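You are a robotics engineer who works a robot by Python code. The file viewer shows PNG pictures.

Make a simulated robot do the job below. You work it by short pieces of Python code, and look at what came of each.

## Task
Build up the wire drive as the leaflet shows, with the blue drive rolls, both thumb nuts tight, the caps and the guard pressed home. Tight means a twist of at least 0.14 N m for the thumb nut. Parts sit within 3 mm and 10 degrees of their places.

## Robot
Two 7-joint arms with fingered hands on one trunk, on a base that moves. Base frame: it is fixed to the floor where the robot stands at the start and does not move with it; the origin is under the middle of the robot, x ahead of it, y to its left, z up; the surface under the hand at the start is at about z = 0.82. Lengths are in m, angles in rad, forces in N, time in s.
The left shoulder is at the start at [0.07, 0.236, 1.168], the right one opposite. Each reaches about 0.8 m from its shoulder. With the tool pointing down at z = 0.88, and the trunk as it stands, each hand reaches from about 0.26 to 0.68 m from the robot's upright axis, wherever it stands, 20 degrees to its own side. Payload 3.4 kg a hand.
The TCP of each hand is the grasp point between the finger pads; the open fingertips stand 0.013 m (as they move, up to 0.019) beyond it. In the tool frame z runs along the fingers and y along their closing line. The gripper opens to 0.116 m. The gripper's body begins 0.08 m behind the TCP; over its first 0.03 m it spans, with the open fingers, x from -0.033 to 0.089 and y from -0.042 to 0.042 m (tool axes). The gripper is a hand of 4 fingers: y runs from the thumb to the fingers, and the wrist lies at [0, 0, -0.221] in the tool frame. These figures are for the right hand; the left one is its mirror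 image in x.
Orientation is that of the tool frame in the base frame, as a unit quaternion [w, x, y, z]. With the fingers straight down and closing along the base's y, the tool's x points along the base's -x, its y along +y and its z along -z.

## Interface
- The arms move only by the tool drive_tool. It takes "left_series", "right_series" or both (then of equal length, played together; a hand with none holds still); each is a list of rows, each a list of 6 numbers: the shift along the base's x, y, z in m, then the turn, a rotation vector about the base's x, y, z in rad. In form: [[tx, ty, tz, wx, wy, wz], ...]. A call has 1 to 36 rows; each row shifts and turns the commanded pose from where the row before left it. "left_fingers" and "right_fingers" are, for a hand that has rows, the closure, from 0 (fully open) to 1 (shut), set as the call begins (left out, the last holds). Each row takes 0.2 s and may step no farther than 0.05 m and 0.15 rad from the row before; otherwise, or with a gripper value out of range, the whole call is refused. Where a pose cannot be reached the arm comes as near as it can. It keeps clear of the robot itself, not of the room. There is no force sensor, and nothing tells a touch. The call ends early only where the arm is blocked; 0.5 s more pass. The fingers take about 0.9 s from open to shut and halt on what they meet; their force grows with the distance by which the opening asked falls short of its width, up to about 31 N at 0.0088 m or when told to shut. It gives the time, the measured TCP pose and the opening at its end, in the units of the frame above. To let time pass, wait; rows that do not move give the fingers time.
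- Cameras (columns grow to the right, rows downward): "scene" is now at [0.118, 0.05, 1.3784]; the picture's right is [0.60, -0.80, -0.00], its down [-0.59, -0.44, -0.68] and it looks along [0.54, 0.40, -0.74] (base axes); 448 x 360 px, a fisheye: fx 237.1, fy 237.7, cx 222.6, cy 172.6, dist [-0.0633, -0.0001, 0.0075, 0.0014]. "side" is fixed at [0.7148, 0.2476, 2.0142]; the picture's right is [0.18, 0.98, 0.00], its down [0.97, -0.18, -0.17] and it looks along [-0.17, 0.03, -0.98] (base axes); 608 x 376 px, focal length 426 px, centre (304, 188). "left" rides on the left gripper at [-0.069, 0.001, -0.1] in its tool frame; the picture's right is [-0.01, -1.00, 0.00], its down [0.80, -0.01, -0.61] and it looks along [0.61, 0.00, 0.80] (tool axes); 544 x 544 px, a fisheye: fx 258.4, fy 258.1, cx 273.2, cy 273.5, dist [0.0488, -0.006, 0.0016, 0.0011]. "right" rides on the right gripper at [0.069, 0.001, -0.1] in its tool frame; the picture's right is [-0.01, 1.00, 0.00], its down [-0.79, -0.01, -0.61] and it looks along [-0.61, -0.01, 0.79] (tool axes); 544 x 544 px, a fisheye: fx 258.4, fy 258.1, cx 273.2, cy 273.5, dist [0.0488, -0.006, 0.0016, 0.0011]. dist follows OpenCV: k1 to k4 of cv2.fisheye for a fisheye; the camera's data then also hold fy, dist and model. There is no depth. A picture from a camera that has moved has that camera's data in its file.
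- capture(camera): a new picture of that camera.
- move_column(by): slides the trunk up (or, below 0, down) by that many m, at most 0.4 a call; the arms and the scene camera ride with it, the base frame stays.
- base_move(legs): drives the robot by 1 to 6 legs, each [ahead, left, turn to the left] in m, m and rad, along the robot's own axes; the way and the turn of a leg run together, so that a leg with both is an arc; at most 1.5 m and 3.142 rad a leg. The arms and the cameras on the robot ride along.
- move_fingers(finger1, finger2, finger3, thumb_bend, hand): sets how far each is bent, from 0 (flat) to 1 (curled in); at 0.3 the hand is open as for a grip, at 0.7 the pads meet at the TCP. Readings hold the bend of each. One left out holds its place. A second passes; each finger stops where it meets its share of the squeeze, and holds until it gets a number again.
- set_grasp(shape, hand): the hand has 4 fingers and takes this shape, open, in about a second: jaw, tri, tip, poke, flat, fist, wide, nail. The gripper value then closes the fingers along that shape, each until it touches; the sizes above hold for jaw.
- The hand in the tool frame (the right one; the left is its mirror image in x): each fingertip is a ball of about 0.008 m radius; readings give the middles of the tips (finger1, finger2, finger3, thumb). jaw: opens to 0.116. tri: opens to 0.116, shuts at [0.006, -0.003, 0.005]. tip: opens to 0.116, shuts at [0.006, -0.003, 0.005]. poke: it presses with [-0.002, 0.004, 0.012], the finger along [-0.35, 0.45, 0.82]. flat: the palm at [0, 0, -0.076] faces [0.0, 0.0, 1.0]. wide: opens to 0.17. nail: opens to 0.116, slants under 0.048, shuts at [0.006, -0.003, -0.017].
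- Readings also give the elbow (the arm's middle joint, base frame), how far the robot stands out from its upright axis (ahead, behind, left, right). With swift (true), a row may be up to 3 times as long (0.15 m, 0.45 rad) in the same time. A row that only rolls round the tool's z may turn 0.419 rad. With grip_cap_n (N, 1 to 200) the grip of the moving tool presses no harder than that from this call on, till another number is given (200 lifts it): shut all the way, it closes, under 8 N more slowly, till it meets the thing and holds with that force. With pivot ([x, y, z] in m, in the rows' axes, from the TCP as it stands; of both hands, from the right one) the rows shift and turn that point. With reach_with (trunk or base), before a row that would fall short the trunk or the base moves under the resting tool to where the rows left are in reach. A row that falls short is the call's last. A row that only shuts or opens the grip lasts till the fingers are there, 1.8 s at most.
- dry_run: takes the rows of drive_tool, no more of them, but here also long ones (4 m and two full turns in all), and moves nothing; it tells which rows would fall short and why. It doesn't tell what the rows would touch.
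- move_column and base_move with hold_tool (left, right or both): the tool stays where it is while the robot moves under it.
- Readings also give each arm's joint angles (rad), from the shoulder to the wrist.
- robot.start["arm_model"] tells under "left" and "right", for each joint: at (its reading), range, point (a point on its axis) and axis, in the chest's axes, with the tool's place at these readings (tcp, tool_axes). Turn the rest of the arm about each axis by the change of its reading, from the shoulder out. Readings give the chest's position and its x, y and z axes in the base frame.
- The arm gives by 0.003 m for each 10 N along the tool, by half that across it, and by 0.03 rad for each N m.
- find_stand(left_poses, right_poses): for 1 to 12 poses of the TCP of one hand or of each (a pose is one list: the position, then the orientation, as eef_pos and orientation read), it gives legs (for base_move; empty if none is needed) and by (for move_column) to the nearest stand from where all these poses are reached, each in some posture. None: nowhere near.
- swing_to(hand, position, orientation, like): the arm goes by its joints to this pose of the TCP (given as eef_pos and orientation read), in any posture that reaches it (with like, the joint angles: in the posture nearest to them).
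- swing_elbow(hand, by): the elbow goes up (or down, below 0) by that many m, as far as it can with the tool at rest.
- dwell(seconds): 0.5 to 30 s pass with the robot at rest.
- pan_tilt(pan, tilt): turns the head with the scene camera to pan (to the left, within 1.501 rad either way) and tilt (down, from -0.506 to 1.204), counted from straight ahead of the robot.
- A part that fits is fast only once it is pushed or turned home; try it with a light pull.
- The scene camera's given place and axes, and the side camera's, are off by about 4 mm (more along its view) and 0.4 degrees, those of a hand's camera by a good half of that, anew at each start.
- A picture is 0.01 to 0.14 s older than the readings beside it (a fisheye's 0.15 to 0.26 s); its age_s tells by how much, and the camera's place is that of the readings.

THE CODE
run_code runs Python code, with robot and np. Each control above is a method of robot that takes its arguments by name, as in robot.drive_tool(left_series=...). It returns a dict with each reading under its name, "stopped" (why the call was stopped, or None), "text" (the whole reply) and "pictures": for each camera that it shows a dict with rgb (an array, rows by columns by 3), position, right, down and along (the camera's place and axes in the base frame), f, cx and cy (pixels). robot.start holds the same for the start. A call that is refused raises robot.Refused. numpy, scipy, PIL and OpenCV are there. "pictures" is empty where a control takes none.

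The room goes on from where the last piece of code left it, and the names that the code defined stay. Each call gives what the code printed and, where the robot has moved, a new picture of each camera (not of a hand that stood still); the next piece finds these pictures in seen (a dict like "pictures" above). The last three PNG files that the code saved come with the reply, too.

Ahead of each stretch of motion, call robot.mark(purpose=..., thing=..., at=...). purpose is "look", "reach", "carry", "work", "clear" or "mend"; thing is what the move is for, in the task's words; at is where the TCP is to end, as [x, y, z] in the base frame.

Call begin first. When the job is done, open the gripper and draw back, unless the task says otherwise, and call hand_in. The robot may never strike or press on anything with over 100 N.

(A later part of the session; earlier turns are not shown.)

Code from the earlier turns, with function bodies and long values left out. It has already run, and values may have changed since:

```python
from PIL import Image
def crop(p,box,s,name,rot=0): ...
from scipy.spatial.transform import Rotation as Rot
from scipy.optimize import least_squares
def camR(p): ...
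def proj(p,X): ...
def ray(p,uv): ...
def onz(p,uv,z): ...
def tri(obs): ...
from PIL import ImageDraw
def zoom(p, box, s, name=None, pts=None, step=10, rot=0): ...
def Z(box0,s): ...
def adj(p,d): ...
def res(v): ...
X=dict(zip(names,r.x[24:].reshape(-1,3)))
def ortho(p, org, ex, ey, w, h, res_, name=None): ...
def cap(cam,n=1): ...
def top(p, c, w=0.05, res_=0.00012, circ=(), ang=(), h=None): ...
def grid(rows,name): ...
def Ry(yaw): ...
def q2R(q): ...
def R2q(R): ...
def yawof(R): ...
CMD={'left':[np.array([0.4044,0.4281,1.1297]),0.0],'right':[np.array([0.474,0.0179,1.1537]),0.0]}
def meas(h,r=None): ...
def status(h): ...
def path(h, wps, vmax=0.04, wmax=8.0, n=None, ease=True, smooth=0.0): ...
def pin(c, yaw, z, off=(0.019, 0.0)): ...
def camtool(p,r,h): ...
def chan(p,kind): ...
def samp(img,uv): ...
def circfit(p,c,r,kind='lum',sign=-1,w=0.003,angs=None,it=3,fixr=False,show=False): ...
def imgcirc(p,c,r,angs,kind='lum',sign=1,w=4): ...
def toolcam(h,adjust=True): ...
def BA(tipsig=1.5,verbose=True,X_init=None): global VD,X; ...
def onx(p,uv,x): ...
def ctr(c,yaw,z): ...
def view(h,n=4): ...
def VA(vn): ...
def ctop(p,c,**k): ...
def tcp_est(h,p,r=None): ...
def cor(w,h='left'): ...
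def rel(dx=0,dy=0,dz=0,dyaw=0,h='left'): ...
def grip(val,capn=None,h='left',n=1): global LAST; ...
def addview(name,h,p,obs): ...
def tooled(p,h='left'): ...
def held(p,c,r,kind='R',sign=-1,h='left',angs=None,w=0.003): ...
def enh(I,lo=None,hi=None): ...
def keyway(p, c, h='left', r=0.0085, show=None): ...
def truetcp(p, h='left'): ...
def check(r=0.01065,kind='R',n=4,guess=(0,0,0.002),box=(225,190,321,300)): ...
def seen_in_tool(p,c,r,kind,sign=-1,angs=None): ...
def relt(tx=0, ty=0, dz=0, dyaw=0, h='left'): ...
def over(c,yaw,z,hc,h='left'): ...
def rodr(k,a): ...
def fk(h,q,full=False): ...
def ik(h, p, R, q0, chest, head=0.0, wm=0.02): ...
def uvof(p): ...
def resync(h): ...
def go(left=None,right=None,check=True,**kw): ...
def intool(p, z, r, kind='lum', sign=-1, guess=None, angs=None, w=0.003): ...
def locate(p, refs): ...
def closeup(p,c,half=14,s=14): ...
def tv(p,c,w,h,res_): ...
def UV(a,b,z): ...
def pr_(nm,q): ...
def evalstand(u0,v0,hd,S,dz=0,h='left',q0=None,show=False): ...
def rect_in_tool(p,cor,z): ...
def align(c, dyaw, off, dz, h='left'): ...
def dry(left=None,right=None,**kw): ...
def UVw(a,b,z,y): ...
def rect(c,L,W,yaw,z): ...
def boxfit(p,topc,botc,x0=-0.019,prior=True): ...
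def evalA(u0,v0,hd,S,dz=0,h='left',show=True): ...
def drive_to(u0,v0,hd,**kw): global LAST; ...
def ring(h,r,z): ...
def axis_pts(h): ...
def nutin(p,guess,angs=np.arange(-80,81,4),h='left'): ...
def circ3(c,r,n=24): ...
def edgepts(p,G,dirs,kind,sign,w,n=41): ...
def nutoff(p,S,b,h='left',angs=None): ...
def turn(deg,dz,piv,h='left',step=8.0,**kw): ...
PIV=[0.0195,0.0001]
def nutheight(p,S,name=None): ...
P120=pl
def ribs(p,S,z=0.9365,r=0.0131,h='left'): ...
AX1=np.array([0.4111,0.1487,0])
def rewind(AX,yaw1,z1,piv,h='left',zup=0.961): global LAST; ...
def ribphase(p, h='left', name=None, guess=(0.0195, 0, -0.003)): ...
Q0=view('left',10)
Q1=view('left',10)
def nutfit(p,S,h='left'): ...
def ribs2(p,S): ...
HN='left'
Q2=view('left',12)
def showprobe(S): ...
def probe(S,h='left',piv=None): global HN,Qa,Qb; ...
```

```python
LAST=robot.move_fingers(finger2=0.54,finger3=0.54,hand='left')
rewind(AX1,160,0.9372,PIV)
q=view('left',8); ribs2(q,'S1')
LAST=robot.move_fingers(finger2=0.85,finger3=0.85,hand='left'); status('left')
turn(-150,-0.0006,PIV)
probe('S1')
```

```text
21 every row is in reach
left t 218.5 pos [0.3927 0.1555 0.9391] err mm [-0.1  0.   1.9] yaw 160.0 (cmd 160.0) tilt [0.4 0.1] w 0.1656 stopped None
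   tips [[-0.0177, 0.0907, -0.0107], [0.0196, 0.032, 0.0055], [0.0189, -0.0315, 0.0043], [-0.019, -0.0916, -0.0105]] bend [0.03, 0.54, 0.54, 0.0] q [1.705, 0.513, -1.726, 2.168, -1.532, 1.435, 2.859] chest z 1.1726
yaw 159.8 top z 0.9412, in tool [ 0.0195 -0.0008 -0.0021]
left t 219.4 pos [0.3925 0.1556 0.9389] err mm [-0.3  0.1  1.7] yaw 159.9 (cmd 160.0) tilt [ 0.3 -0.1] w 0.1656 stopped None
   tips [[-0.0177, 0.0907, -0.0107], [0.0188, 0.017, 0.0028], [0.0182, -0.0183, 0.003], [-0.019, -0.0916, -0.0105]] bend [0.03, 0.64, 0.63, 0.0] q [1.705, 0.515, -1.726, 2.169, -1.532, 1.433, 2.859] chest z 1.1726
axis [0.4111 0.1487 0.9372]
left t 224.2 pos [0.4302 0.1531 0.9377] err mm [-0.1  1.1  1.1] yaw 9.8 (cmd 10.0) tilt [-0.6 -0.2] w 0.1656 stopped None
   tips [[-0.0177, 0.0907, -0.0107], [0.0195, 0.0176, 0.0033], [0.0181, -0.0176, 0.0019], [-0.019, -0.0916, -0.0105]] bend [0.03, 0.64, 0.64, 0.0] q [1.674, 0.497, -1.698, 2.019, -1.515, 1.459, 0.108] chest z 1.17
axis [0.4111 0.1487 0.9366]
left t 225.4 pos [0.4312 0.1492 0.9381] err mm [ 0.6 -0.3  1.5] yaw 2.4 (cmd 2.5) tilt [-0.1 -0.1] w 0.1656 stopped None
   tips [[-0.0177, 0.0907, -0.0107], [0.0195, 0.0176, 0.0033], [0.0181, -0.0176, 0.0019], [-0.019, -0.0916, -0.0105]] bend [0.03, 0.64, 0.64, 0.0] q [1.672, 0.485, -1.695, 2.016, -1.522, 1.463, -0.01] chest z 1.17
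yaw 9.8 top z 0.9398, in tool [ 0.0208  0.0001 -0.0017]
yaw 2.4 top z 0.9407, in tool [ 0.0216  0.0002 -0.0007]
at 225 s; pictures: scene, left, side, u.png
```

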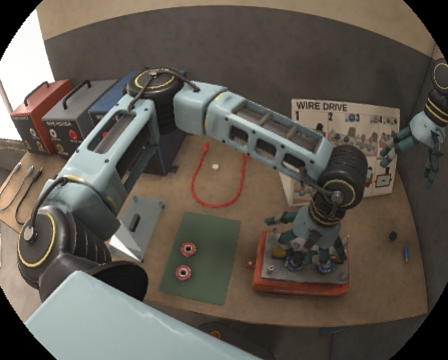

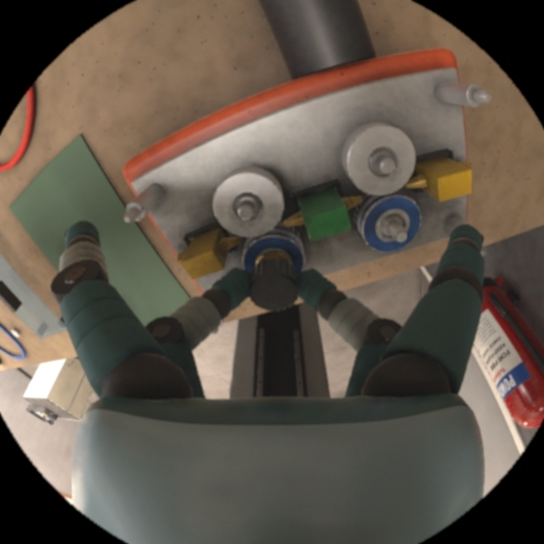

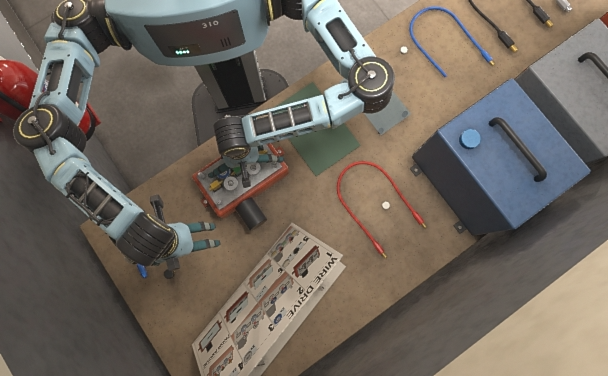

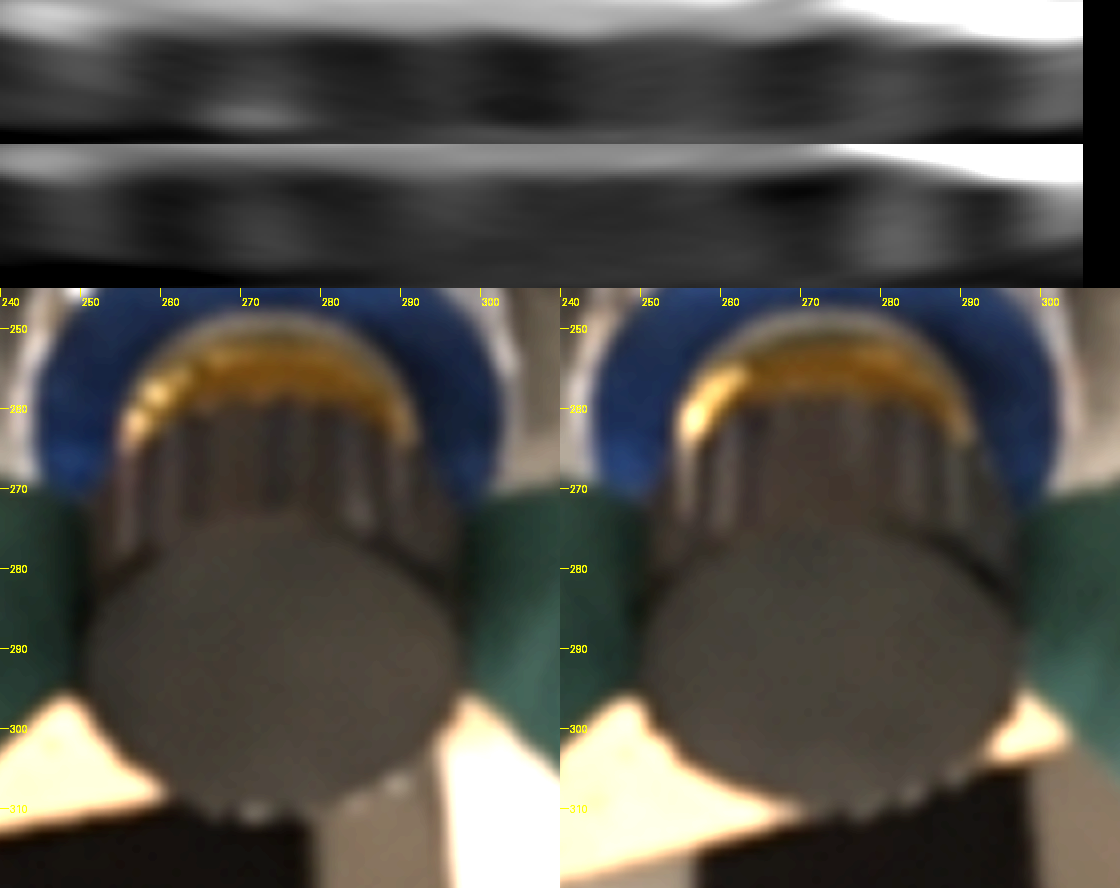

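```python
turn(-163,-0.001,PIV)
probe('S1')
```

```text
axis [0.4111 0.1487 0.9366]
left t 230.5 pos [0.3931 0.1407 0.937 ] err mm [ 0.4 -1.6  1.4] yaw -160.8 (cmd -160.5) tilt [0.3 0.2] w 0.1656 stopped None
   tips [[-0.0177, 0.0907, -0.0107], [0.0193, 0.0169, 0.0024], [0.0181, -0.0176, 0.0019], [-0.019, -0.0916, -0.0105]] bend [0.03, 0.64, 0.64, 0.0] q [1.662, 0.468, -1.672, 2.138, -1.545, 1.48, -2.714] chest z 1.1685
axis [0.4111 0.1487 0.9356]
left t 231.6 pos [0.3922 0.1442 0.9385] err mm [ 0.2 -0.5  2.9] yaw -167.8 (cmd -168.0) tilt [-0.   0.3] w 0.1656 stopped None
   tips [[-0.0177, 0.0907, -0.0107], [0.0193, 0.0169, 0.0024], [0.0181, -0.0176, 0.0019], [-0.019, -0.0916, -0.0105]] bend [0.03, 0.64, 0.64, 0.0] q [1.658, 0.475, -1.669, 2.138, -1.538, 1.485, -2.845] chest z 1.1685
yaw -160.6 top z 0.9406, in tool [ 0.0211 -0.0002 -0.0024]
yaw -167.8 top z 0.9405, in tool [ 0.0208 -0.0003 -0.0021]
at 232 s; pictures: scene, left, side, u.png
```

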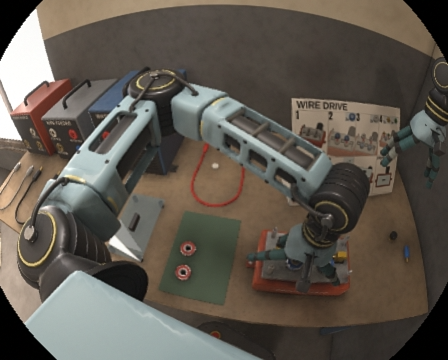

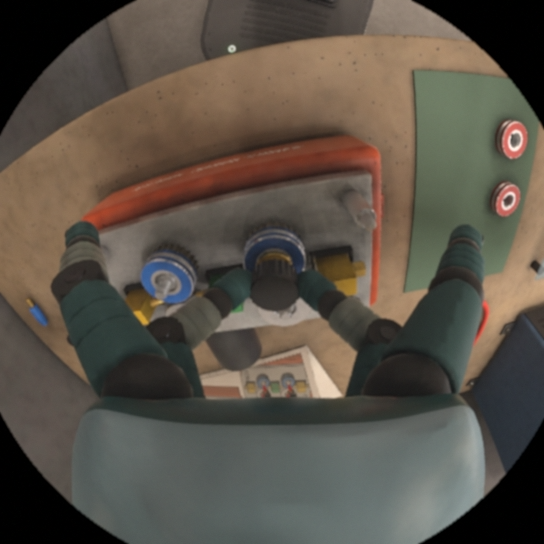

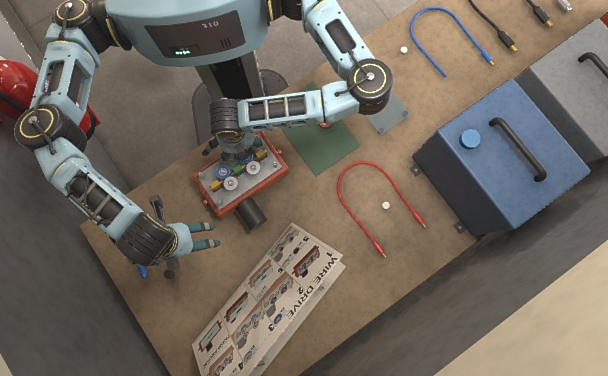

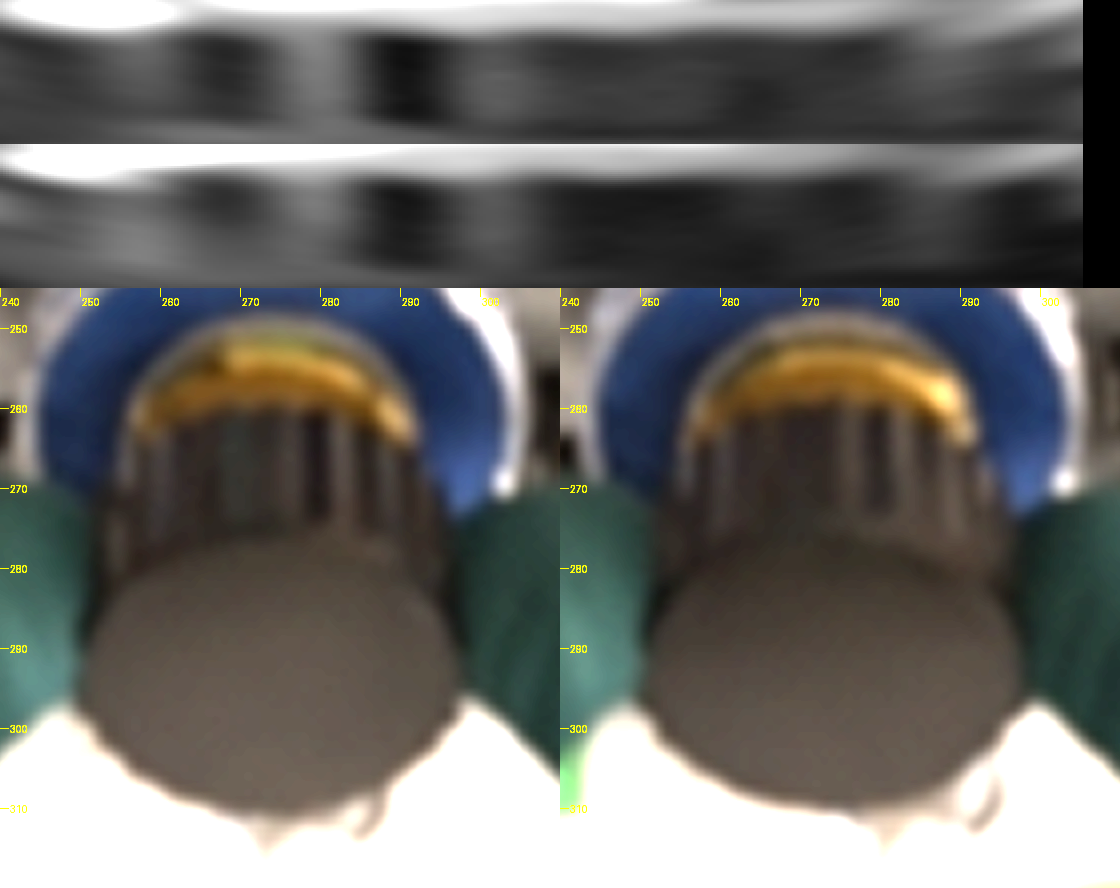

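```python
def onx(p,uv,x):
    d=ray(p,np.asarray(uv,float)); o=np.asarray(p['position']); t=(x-o[0])/d[...,0]; return o+d*np.asarray(t)[...,None]
tp=tooled(Qb)
o=ortho(tp,[0.019,0,-0.012],[0,-1,0],[0,0,-1],0.14,0.08,0.000125)
I=Image.fromarray(enh(o,10,160)); D=ImageDraw.Draw(I)
def px(y,z): return (560-y/0.000125,320+(z+0.012)/0.000125)
for y in np.arange(-0.06,0.061,0.01):
    for z in np.arange(-0.04,0.021,0.01):
        a,b=px(y,z); D.ellipse([a-1.5,b-1.5,a+1.5,b+1.5],fill=(255,0,0) if abs(z)<1e-6 or abs(y)<1e-6 else (255,255,0))
I.save('z.png')
# idle finger, seen nearly from the side in the overhead and head pictures
sc=view('scene',8); Image.fromarray(enh(zoom(sc,(240,215,360,305),9),5,200)).save('u.png')
```

```text
at 232 s; pictures: z.png, u.png
```

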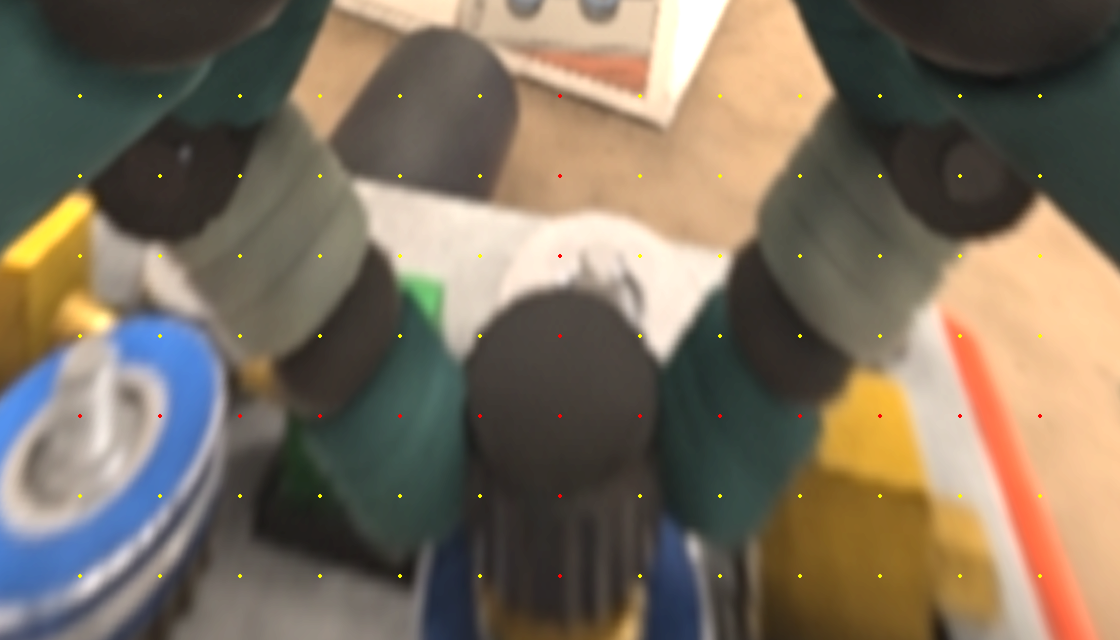

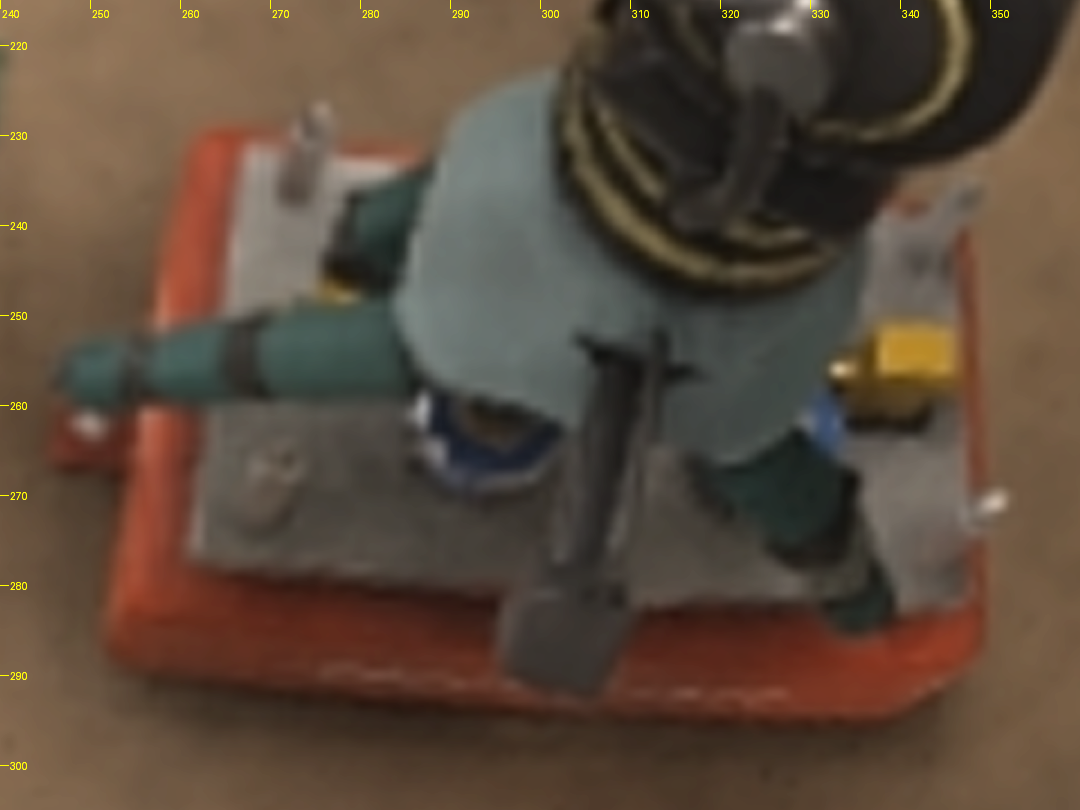

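```python
LAST=robot.move_fingers(finger2=0.57,finger3=0.57,hand='left')
rewind(AX1,147,0.9358,PIV,zup=0.959)
q=view('left',8); ribs2(q,'S1')
LAST=robot.move_fingers(finger2=0.85,finger3=0.85,hand='left'); status('left')
turn(-150,-0.0005,PIV)
probe('S1')
```

```text
21 every row is in reach
left t 237.3 pos [0.3955 0.1571 0.9376] err mm [ 0.7 -2.3  1.8] yaw 147.0 (cmd 147.0) tilt [0.4 0. ] w 0.1656 stopped None
   tips [[-0.0177, 0.0907, -0.0107], [0.0193, 0.0292, 0.0041], [0.0192, -0.0282, 0.0037], [-0.019, -0.0916, -0.0105]] bend [0.03, 0.56, 0.56, 0.0] q [1.852, 0.499, -1.85, 2.168, -1.449, 1.318, 2.609] chest z 1.1707
yaw 146.9 top z 0.9400, in tool [ 0.0186 -0.0011 -0.0009]
left t 238.2 pos [0.3957 0.1575 0.9371] err mm [ 0.9 -1.9  1.3] yaw 147.0 (cmd 147.0) tilt [0.4 0. ] w 0.1656 stopped None
   tips [[-0.0177, 0.0907, -0.0107], [0.0191, 0.0164, 0.003], [0.0199, -0.0186, 0.004], [-0.019, -0.0916, -0.0105]] bend [0.03, 0.64, 0.63, 0.0] q [1.852, 0.501, -1.852, 2.169, -1.45, 1.318, 2.609] chest z 1.1707
axis [0.4111 0.1487 0.9358]
left t 242.9 pos [0.4301 0.148  0.9379] err mm [-0.5  0.4  2.6] yaw -3.1 (cmd -3.0) tilt [-0.5 -0.2] w 0.1656 stopped None
   tips [[-0.0177, 0.0907, -0.0107], [0.0191, 0.0178, 0.0031], [0.0197, -0.018, 0.0023], [-0.019, -0.0916, -0.0105]] bend [0.03, 0.64, 0.64, 0.0] q [1.737, 0.471, -1.765, 2.012, -1.484, 1.4, -0.108] chest z 1.1732
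axis [0.4111 0.1487 0.9353]
left t 244.3 pos [0.4296 0.145  0.938 ] err mm [-0.7 -0.   2.7] yaw -10.7 (cmd -10.5) tilt [-0.3  0. ] w 0.1656 stopped None
   tips [[-0.0177, 0.0907, -0.0107], [0.0191, 0.0178, 0.0031], [0.0197, -0.018, 0.0023], [-0.019, -0.0916, -0.0105]] bend [0.03, 0.63, 0.64, 0.0] q [1.73, 0.459, -1.759, 2.005, -1.485, 1.405, -0.236] chest z 1.1732
yaw -3.0 top z 0.9392, in tool [ 0.02    0.0003 -0.001 ]
yaw -10.7 top z 0.9396, in tool [ 0.0206  0.0005 -0.0006]
at 244 s; pictures: scene, left, side, u.png
```

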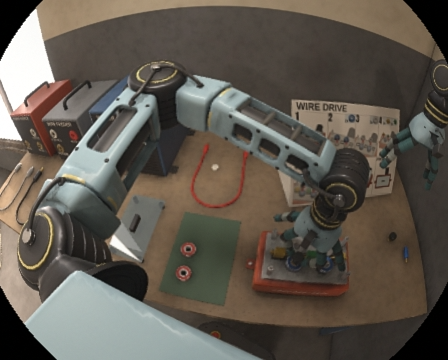

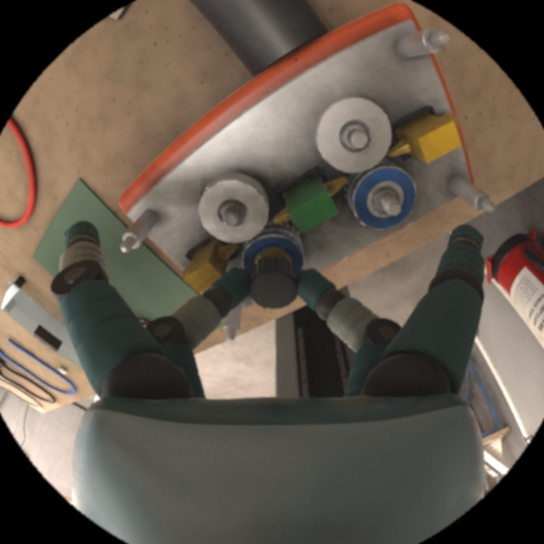

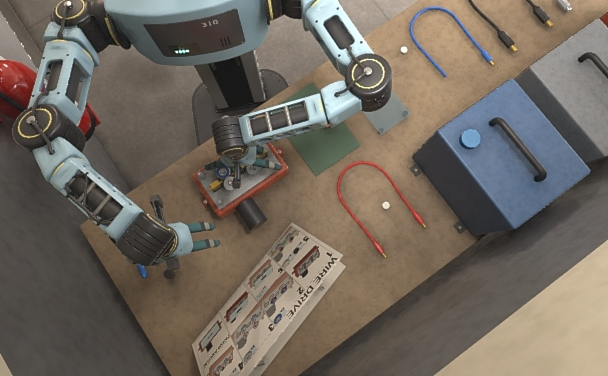

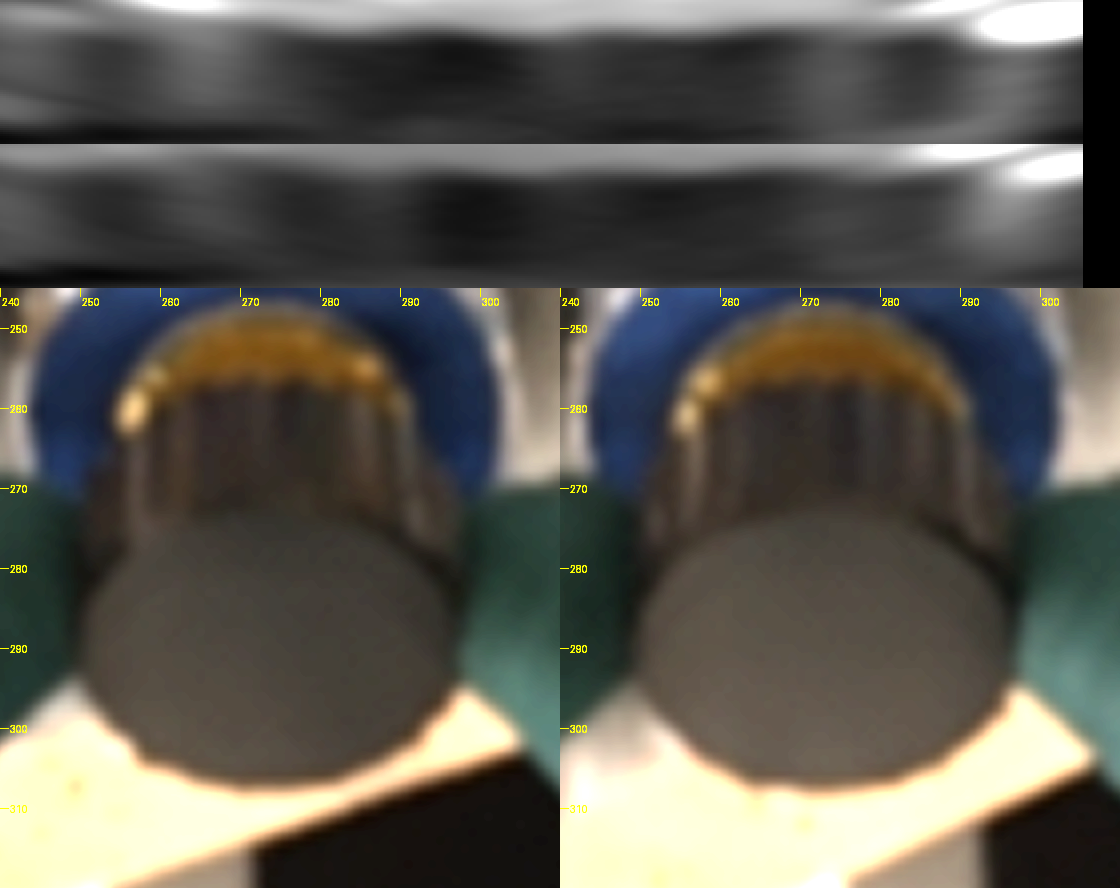

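```python
turn(-142,-0.0007,PIV)
probe('S1')
```

```text
axis [0.4111 0.1487 0.9353]
left t 248.7 pos [0.3947 0.1409 0.9373] err mm [0.9 1.1 2.7] yaw -152.6 (cmd -152.5) tilt [0. 0.] w 0.1656 stopped None
   tips [[-0.0177, 0.0907, -0.0107], [0.0189, 0.0172, 0.0029], [0.0197, -0.018, 0.0023], [-0.019, -0.0916, -0.0105]] bend [0.03, 0.64, 0.64, 0.0] q [1.691, 0.457, -1.705, 2.124, -1.525, 1.447, -2.581] chest z 1.1704
axis [0.4111 0.1487 0.9346]
left t 249.9 pos [0.3929 0.1421 0.9378] err mm [ 0.2 -0.   3.2] yaw -159.6 (cmd -160.0) tilt [0. 0.] w 0.1656 stopped None
   tips [[-0.0177, 0.0907, -0.0107], [0.0189, 0.0172, 0.0029], [0.0197, -0.018, 0.0023], [-0.019, -0.0916, -0.0105]] bend [0.03, 0.64, 0.64, 0.0] q [1.703, 0.463, -1.717, 2.131, -1.52, 1.435, -2.705] chest z 1.171
yaw -152.8 top z 0.9393, in tool [ 0.0198 -0.0002 -0.0015]
yaw -159.6 top z 0.9418, in tool [ 0.0196 -0.0004 -0.0039]
at 250 s; pictures: scene, left, side, u.png
```

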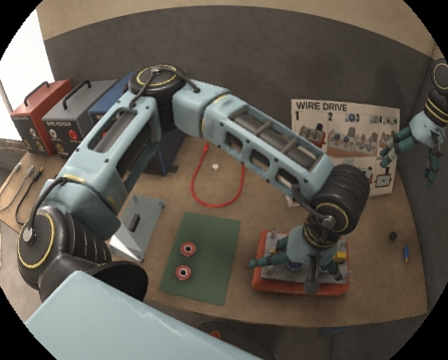

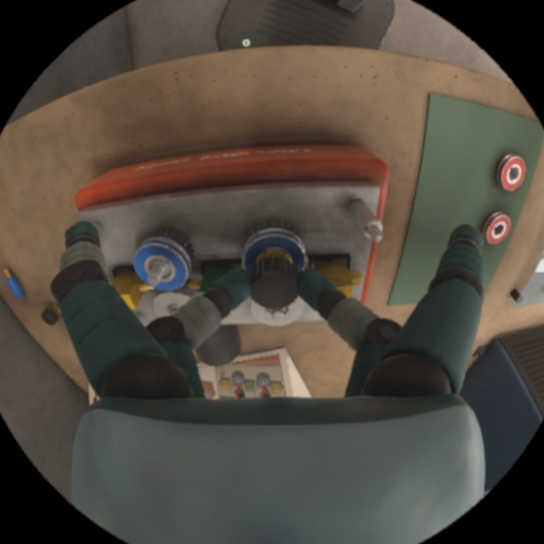

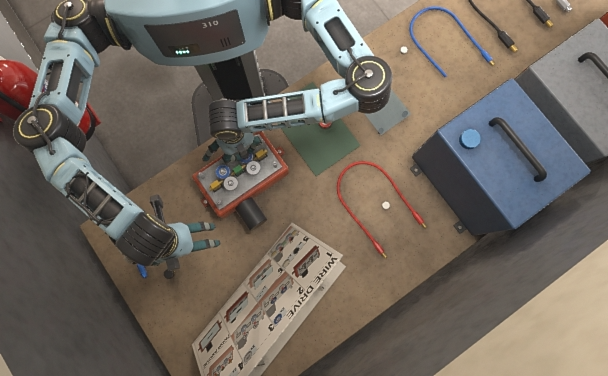

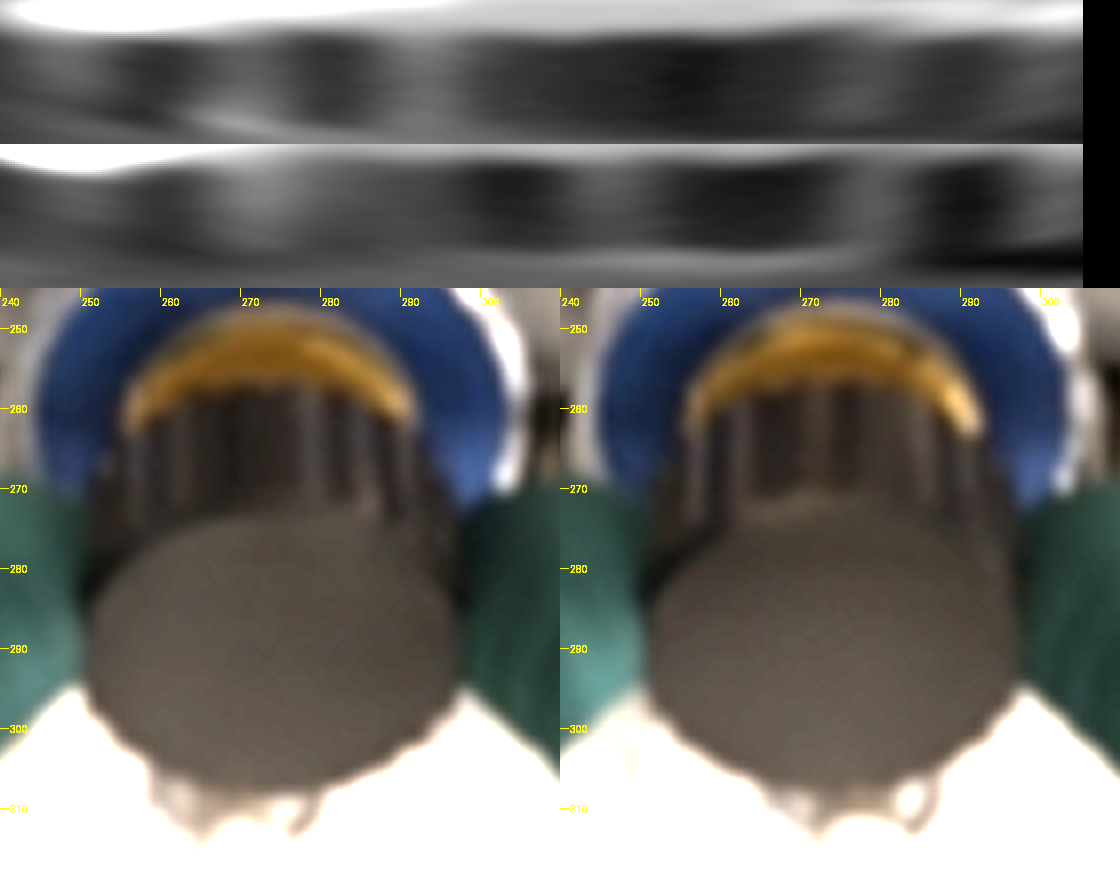

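```python
LAST=robot.move_fingers(finger2=0.57,finger3=0.57,hand='left'); status('left')
rewind(AX1,147,0.9338,PIV,zup=0.958)
q=view('left',8); ribs2(q,'S1')
LAST=robot.move_fingers(finger2=0.85,finger3=0.85,hand='left'); status('left')
turn(-150,-0.0003,PIV)
probe('S1')
```

```text
left t 250.9 pos [0.3935 0.1408 0.9382] err mm [ 0.8 -1.3  3.6] yaw -159.8 (cmd -160.0) tilt [0. 0.] w 0.1656 stopped None
   tips [[-0.0177, 0.0907, -0.0107], [0.019, 0.0294, 0.0049], [0.019, -0.0288, 0.0042], [-0.019, -0.0916, -0.0105]] bend [0.03, 0.55, 0.56, 0.0] q [1.703, 0.461, -1.717, 2.129, -1.52, 1.435, -2.707] chest z 1.1697
21 every row is in reach
left t 255.6 pos [0.3938 0.1604 0.9386] err mm [-1.   1.   4.8] yaw 147.0 (cmd 147.0) tilt [ 0.3 -0.1] w 0.1656 stopped None
   tips [[-0.0177, 0.0907, -0.0107], [0.0193, 0.0279, 0.0049], [0.0193, -0.0279, 0.0034], [-0.019, -0.0916, -0.0105]] bend [0.03, 0.56, 0.56, 0.0] q [2.004, 0.457, -1.983, 2.176, -1.361, 1.189, 2.588] chest z 1.1698
yaw 147.0 top z 0.9363, in tool [ 0.0228 -0.004   0.0012]
left t 256.4 pos [0.3927 0.1591 0.9376] err mm [-2.1 -0.3  3.8] yaw 147.0 (cmd 147.0) tilt [ 0.2 -0.1] w 0.1656 stopped None
   tips [[-0.0177, 0.0907, -0.0107], [0.0194, 0.0178, 0.0045], [0.0189, -0.0191, 0.0035], [-0.019, -0.0916, -0.0105]] bend [0.03, 0.64, 0.63, 0.0] q [2.002, 0.457, -1.983, 2.175, -1.363, 1.189, 2.587] chest z 1.1698
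axis [0.4111 0.1487 0.9338]
left t 261.2 pos [0.4306 0.1466 0.9376] err mm [ 0.  -1.   4.1] yaw -3.0 (cmd -3.0) tilt [-0.2  0.1] w 0.1656 stopped None
   tips [[-0.0177, 0.0907, -0.0107], [0.0194, 0.0178, 0.0045], [0.0192, -0.0185, 0.0034], [-0.019, -0.0916, -0.0105]] bend [0.03, 0.63, 0.63, 0.0] q [1.82, 0.449, -1.845, 2.009, -1.433, 1.332, -0.115] chest z 1.1722
axis [0.4111 0.1487 0.9335]
left t 263.0 pos [0.43   0.1454 0.9364] err mm [-0.3  0.4  2.9] yaw -10.4 (cmd -10.5) tilt [-0.2  0.4] w 0.1656 stopped None
   tips [[-0.0177, 0.0907, -0.0107], [0.0194, 0.0178, 0.0045], [0.0192, -0.0185, 0.0034], [-0.019, -0.0916, -0.0105]] bend [0.03, 0.64, 0.63, 0.0] q [1.812, 0.44, -1.836, 2.004, -1.435, 1.34, -0.239] chest z 1.1722
yaw -3.0 top z 0.9361, in tool [ 0.0224 -0.0011  0.0004]
yaw -10.4 top z 0.9367, in tool [ 0.0214 -0.0004 -0.0001]
at 263 s; pictures: scene, left, side, u.png
```

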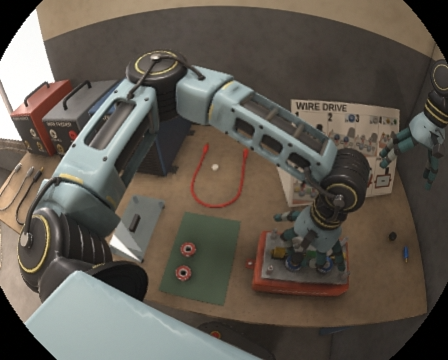

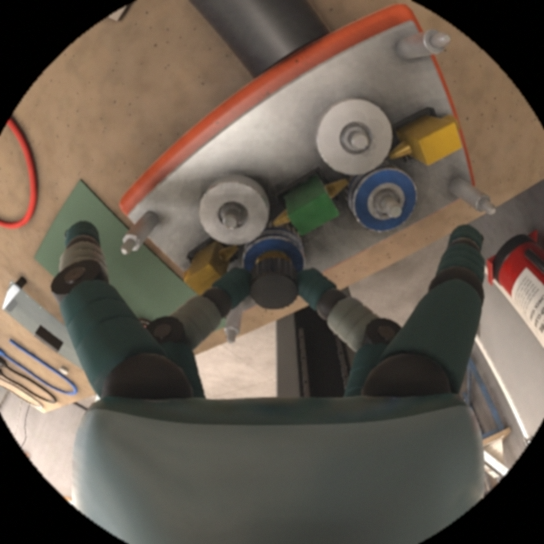

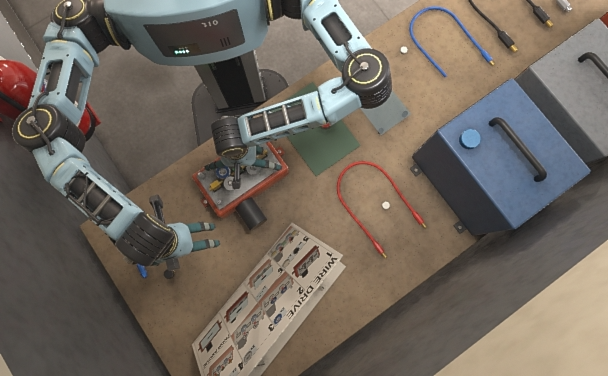

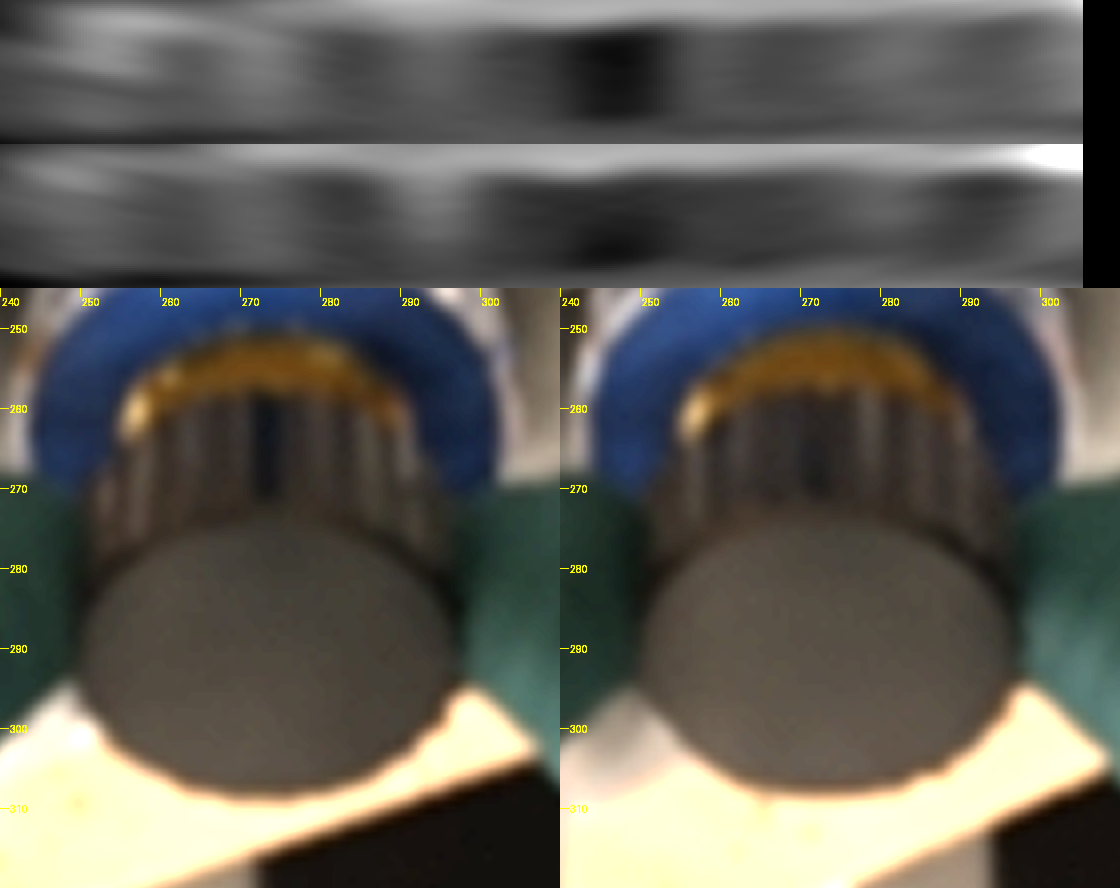

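```python
turn(-142,-0.0005,PIV)
probe('S1')
```

```text
axis [0.4111 0.1487 0.9335]
left t 267.4 pos [0.389  0.1375 0.9381] err mm [-4.8 -2.3  5.1] yaw -152.2 (cmd -152.5) tilt [-0.2  0.2] w 0.1656 stopped None
   tips [[-0.0177, 0.0907, -0.0107], [0.0189, 0.0169, 0.0028], [0.0186, -0.0167, 0.0028], [-0.019, -0.0916, -0.0105]] bend [0.03, 0.64, 0.64, 0.0] q [1.766, 0.44, -1.765, 2.124, -1.477, 1.388, -2.576] chest z 1.1682
axis [0.4111 0.1487 0.933 ]
left t 268.6 pos [0.3885 0.1397 0.9391] err mm [-4.2 -2.4  6.1] yaw -160.0 (cmd -160.0) tilt [-0.1  0.5] w 0.1656 stopped None
   tips [[-0.0177, 0.0907, -0.0107], [0.0189, 0.0169, 0.0028], [0.0186, -0.0167, 0.0028], [-0.019, -0.0916, -0.0105]] bend [0.03, 0.65, 0.64, 0.0] q [1.763, 0.445, -1.763, 2.131, -1.48, 1.396, -2.705] chest z 1.1688
yaw -152.3 top z 0.9414, in tool [ 0.0245 -0.0003 -0.0036]
yaw -159.8 top z 0.9388, in tool [ 0.0277 -0.0016 -0.0007]
at 269 s; pictures: scene, left, side, u.png
```

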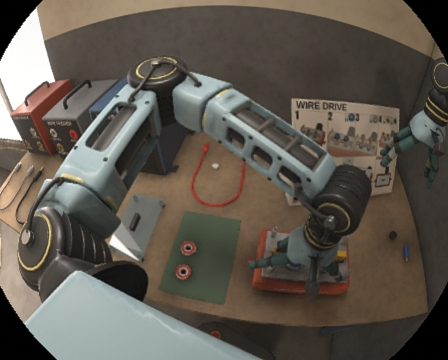

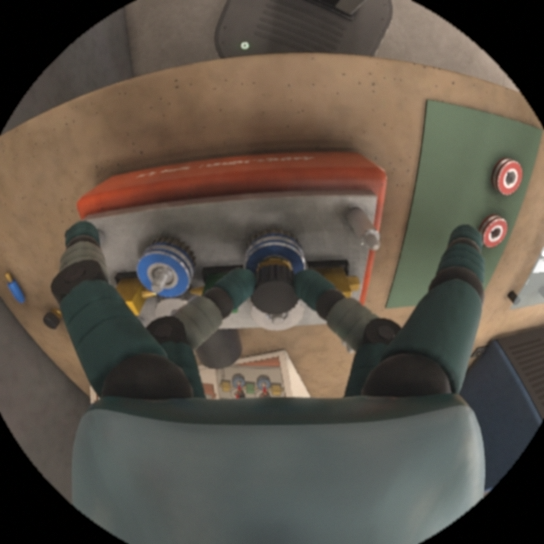

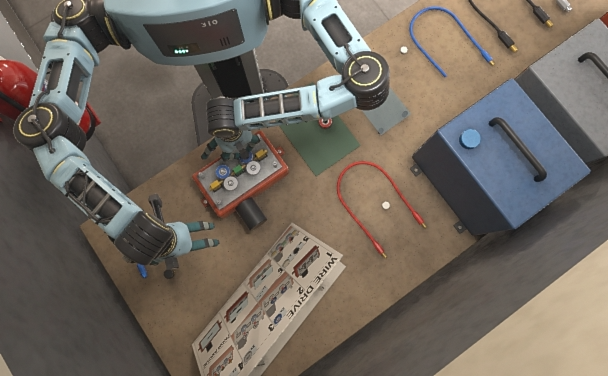

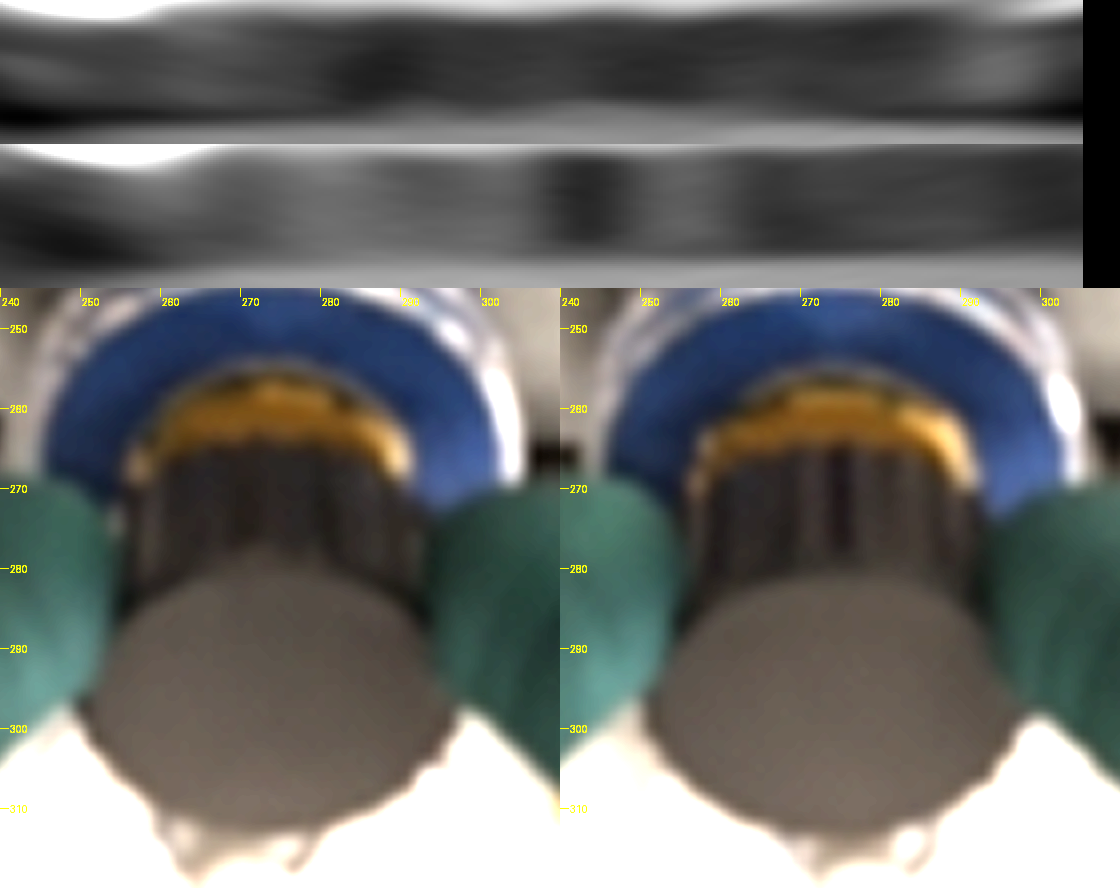

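```python
def imgrot(pa,pb,h='left',z=0.895):
    # turn and shift of the hand between two pictures, from the drive's plate
    import cv2
    T,R=truetcp(pa,h); pb2=dict(pa); pb2['rgb']=pb['rgb']; pb2['f32']=pb['f32']
    a=chan(pa,'lum').astype(np.float32); b=chan(pb,'lum').astype(np.float32)
    m=np.zeros(a.shape,np.uint8); m[40:215,60:480]=255
    a8=np.clip(a,0,255).astype(np.uint8); b8=np.clip(b,0,255).astype(np.uint8)
    f=cv2.goodFeaturesToTrack(a8,200,0.005,6,mask=m)
    g,st,_=cv2.calcOpticalFlowPyrLK(a8,b8,f,None,winSize=(17,17),maxLevel=3)
    f=f[st[:,0]==1,0].astype(float); g=g[st[:,0]==1,0].astype(float)
    Pz=onz(pa,f,z); uvv=np.array([uvof(x) for x in Pz]); g2=uvof(X['G2'])
    on=(np.abs(uvv[:,0]-g2[0])<0.068)&(np.abs(uvv[:,1]-g2[1])<0.112); Pt=np.where(on[:,None],Pz,onz(pa,f,0.82))
    ok=on|(np.array([uvof(x)[0] for x in Pt])>0.31); Pt=Pt[ok]; g=g[ok]
    def res(d):
        Rr=Rot.from_rotvec(d[3:]); return (proj(pa,T+Rr.inv().apply(Pt-T-d[:3]))-g).ravel()
    r=least_squares(res,np.zeros(6),loss='cauchy',f_scale=0.15,x_scale=[1e-3]*3+[1e-2]*3)
    print(len(g),'pts; shift mm',(r.x[:3]*1e3).round(2),'turn deg',np.degrees(r.x[3:]).round(2),'med res %.2f'%np.median(np.abs(r.fun)))
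    return r.x
pa=view('left',10)
LAST=robot.move_fingers(finger2=0.57,finger3=0.57,hand='left'); status('left')
pb=view('left',10); imgrot(pa,pb); print(truetcp(pb)[0]); print(LAST['chest axes'],LAST['right_eef_pos'],CMD['right'])
Image.fromarray(enh(zoom(pb,(230,215,320,325),9),5,160)).save('z.png')
```

```text
left t 269.8 pos [0.3925 0.1414 0.9394] err mm [-0.2 -0.7  6.4] yaw -160.0 (cmd -160.0) tilt [0.  0.6] w 0.1656 stopped None
   tips [[-0.0177, 0.0907, -0.0107], [0.0185, 0.0291, 0.0037], [0.0189, -0.0288, 0.0042], [-0.019, -0.0916, -0.0105]] bend [0.03, 0.56, 0.56, 0.0] q [1.765, 0.447, -1.763, 2.129, -1.484, 1.398, -2.709] chest z 1.1688
151 pts; shift mm [3.68 1.32 0.4 ] turn deg [ 0.44 -0.68 -0.71] med res 0.40
[0.3917 0.1428 0.939 ]
[[1.0, 0.0042, -0.0034], [-0.0042, 1.0, -0.0001], [0.0034, 0.0001, 1.0]] [0.63, 0.0047, 1.1019] [array([0.6282, 0.0059, 1.1015]), np.float64(7.2241571754583)]
at 270 s; pictures: scene, left, side, z.png
```

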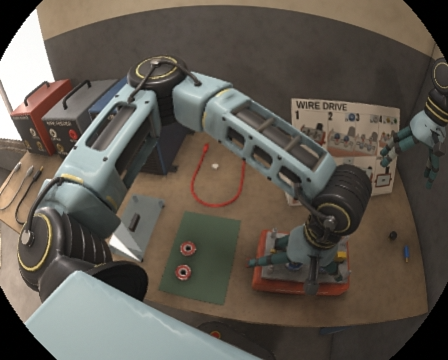

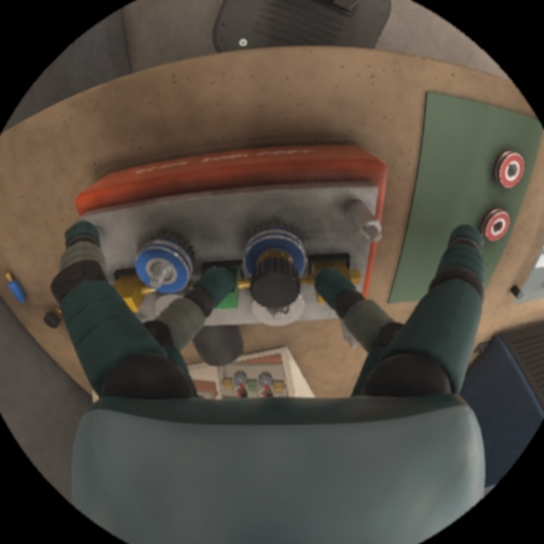

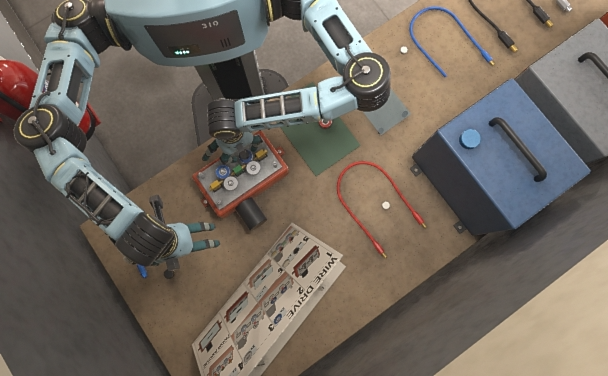

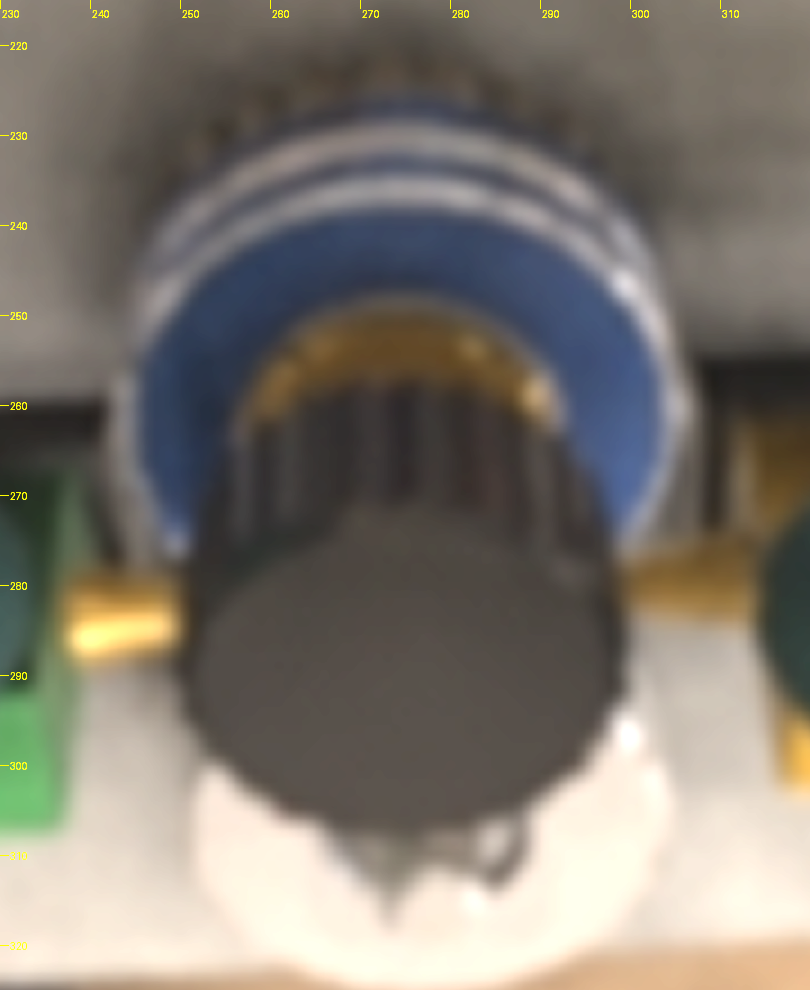

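```python
def rollfit(p,S):
    az=np.degrees(np.arctan2(*(np.asarray(p['position'])-X[S])[[1,0]]))
    c,r,e=circfit(p,np.r_[X[S][:2],0.9137],0.0172,'R',1,angs=az+np.arange(-75,76,3),w=0.0025); return c,r,e
for p_ in (P120,Q0,Qa,pb):
    c,r,e=rollfit(p_,'S1'); T,R=truetcp(p_); print(R.inv().apply(c-T).round(4),round(r,5),round(e,2))
CMD['left'][0][2]=0.9392
go(left=[rel(0,0,-0.0045)],vmax=0.002)
pa=view('left',10); c,r,e=rollfit(pa,'S1'); T,R=truetcp(pa); print(T,R.inv().apply(c-T).round(4),round(r,5),round(e,2))
Image.fromarray(enh(zoom(pa,(200,215,350,335),7,pts=proj(tooled(pa),np.array(LAST['left_fingertips']))),5,160)).save('z.png')
```

```text
[0.0196 0.0006 0.0238] 0.01751 0.08
[0.02   0.     0.0255] 0.01761 0.04
[ 0.0249 -0.0002  0.0242] 0.01752 0.04
[ 0.0214 -0.0005  0.0254] 0.01758 0.04
left t 270.9 pos [0.3937 0.1419 0.9334] err mm [ 1.  -0.2 -1.3] yaw -160.0 (cmd -160.0) tilt [0.  0.6] w 0.1656 stopped None
   tips [[-0.0177, 0.0907, -0.0107], [0.0185, 0.0291, 0.0037], [0.0189, -0.0288, 0.0042], [-0.019, -0.0916, -0.0105]] bend [0.03, 0.56, 0.56, 0.0] q [1.758, 0.449, -1.772, 2.131, -1.496, 1.393, -2.707] chest z 1.1688
[0.3919 0.1427 0.9339] [0.0206 0.0003 0.0203] 0.01741 0.04
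at 271 s; pictures: scene, left, side, z.png
```

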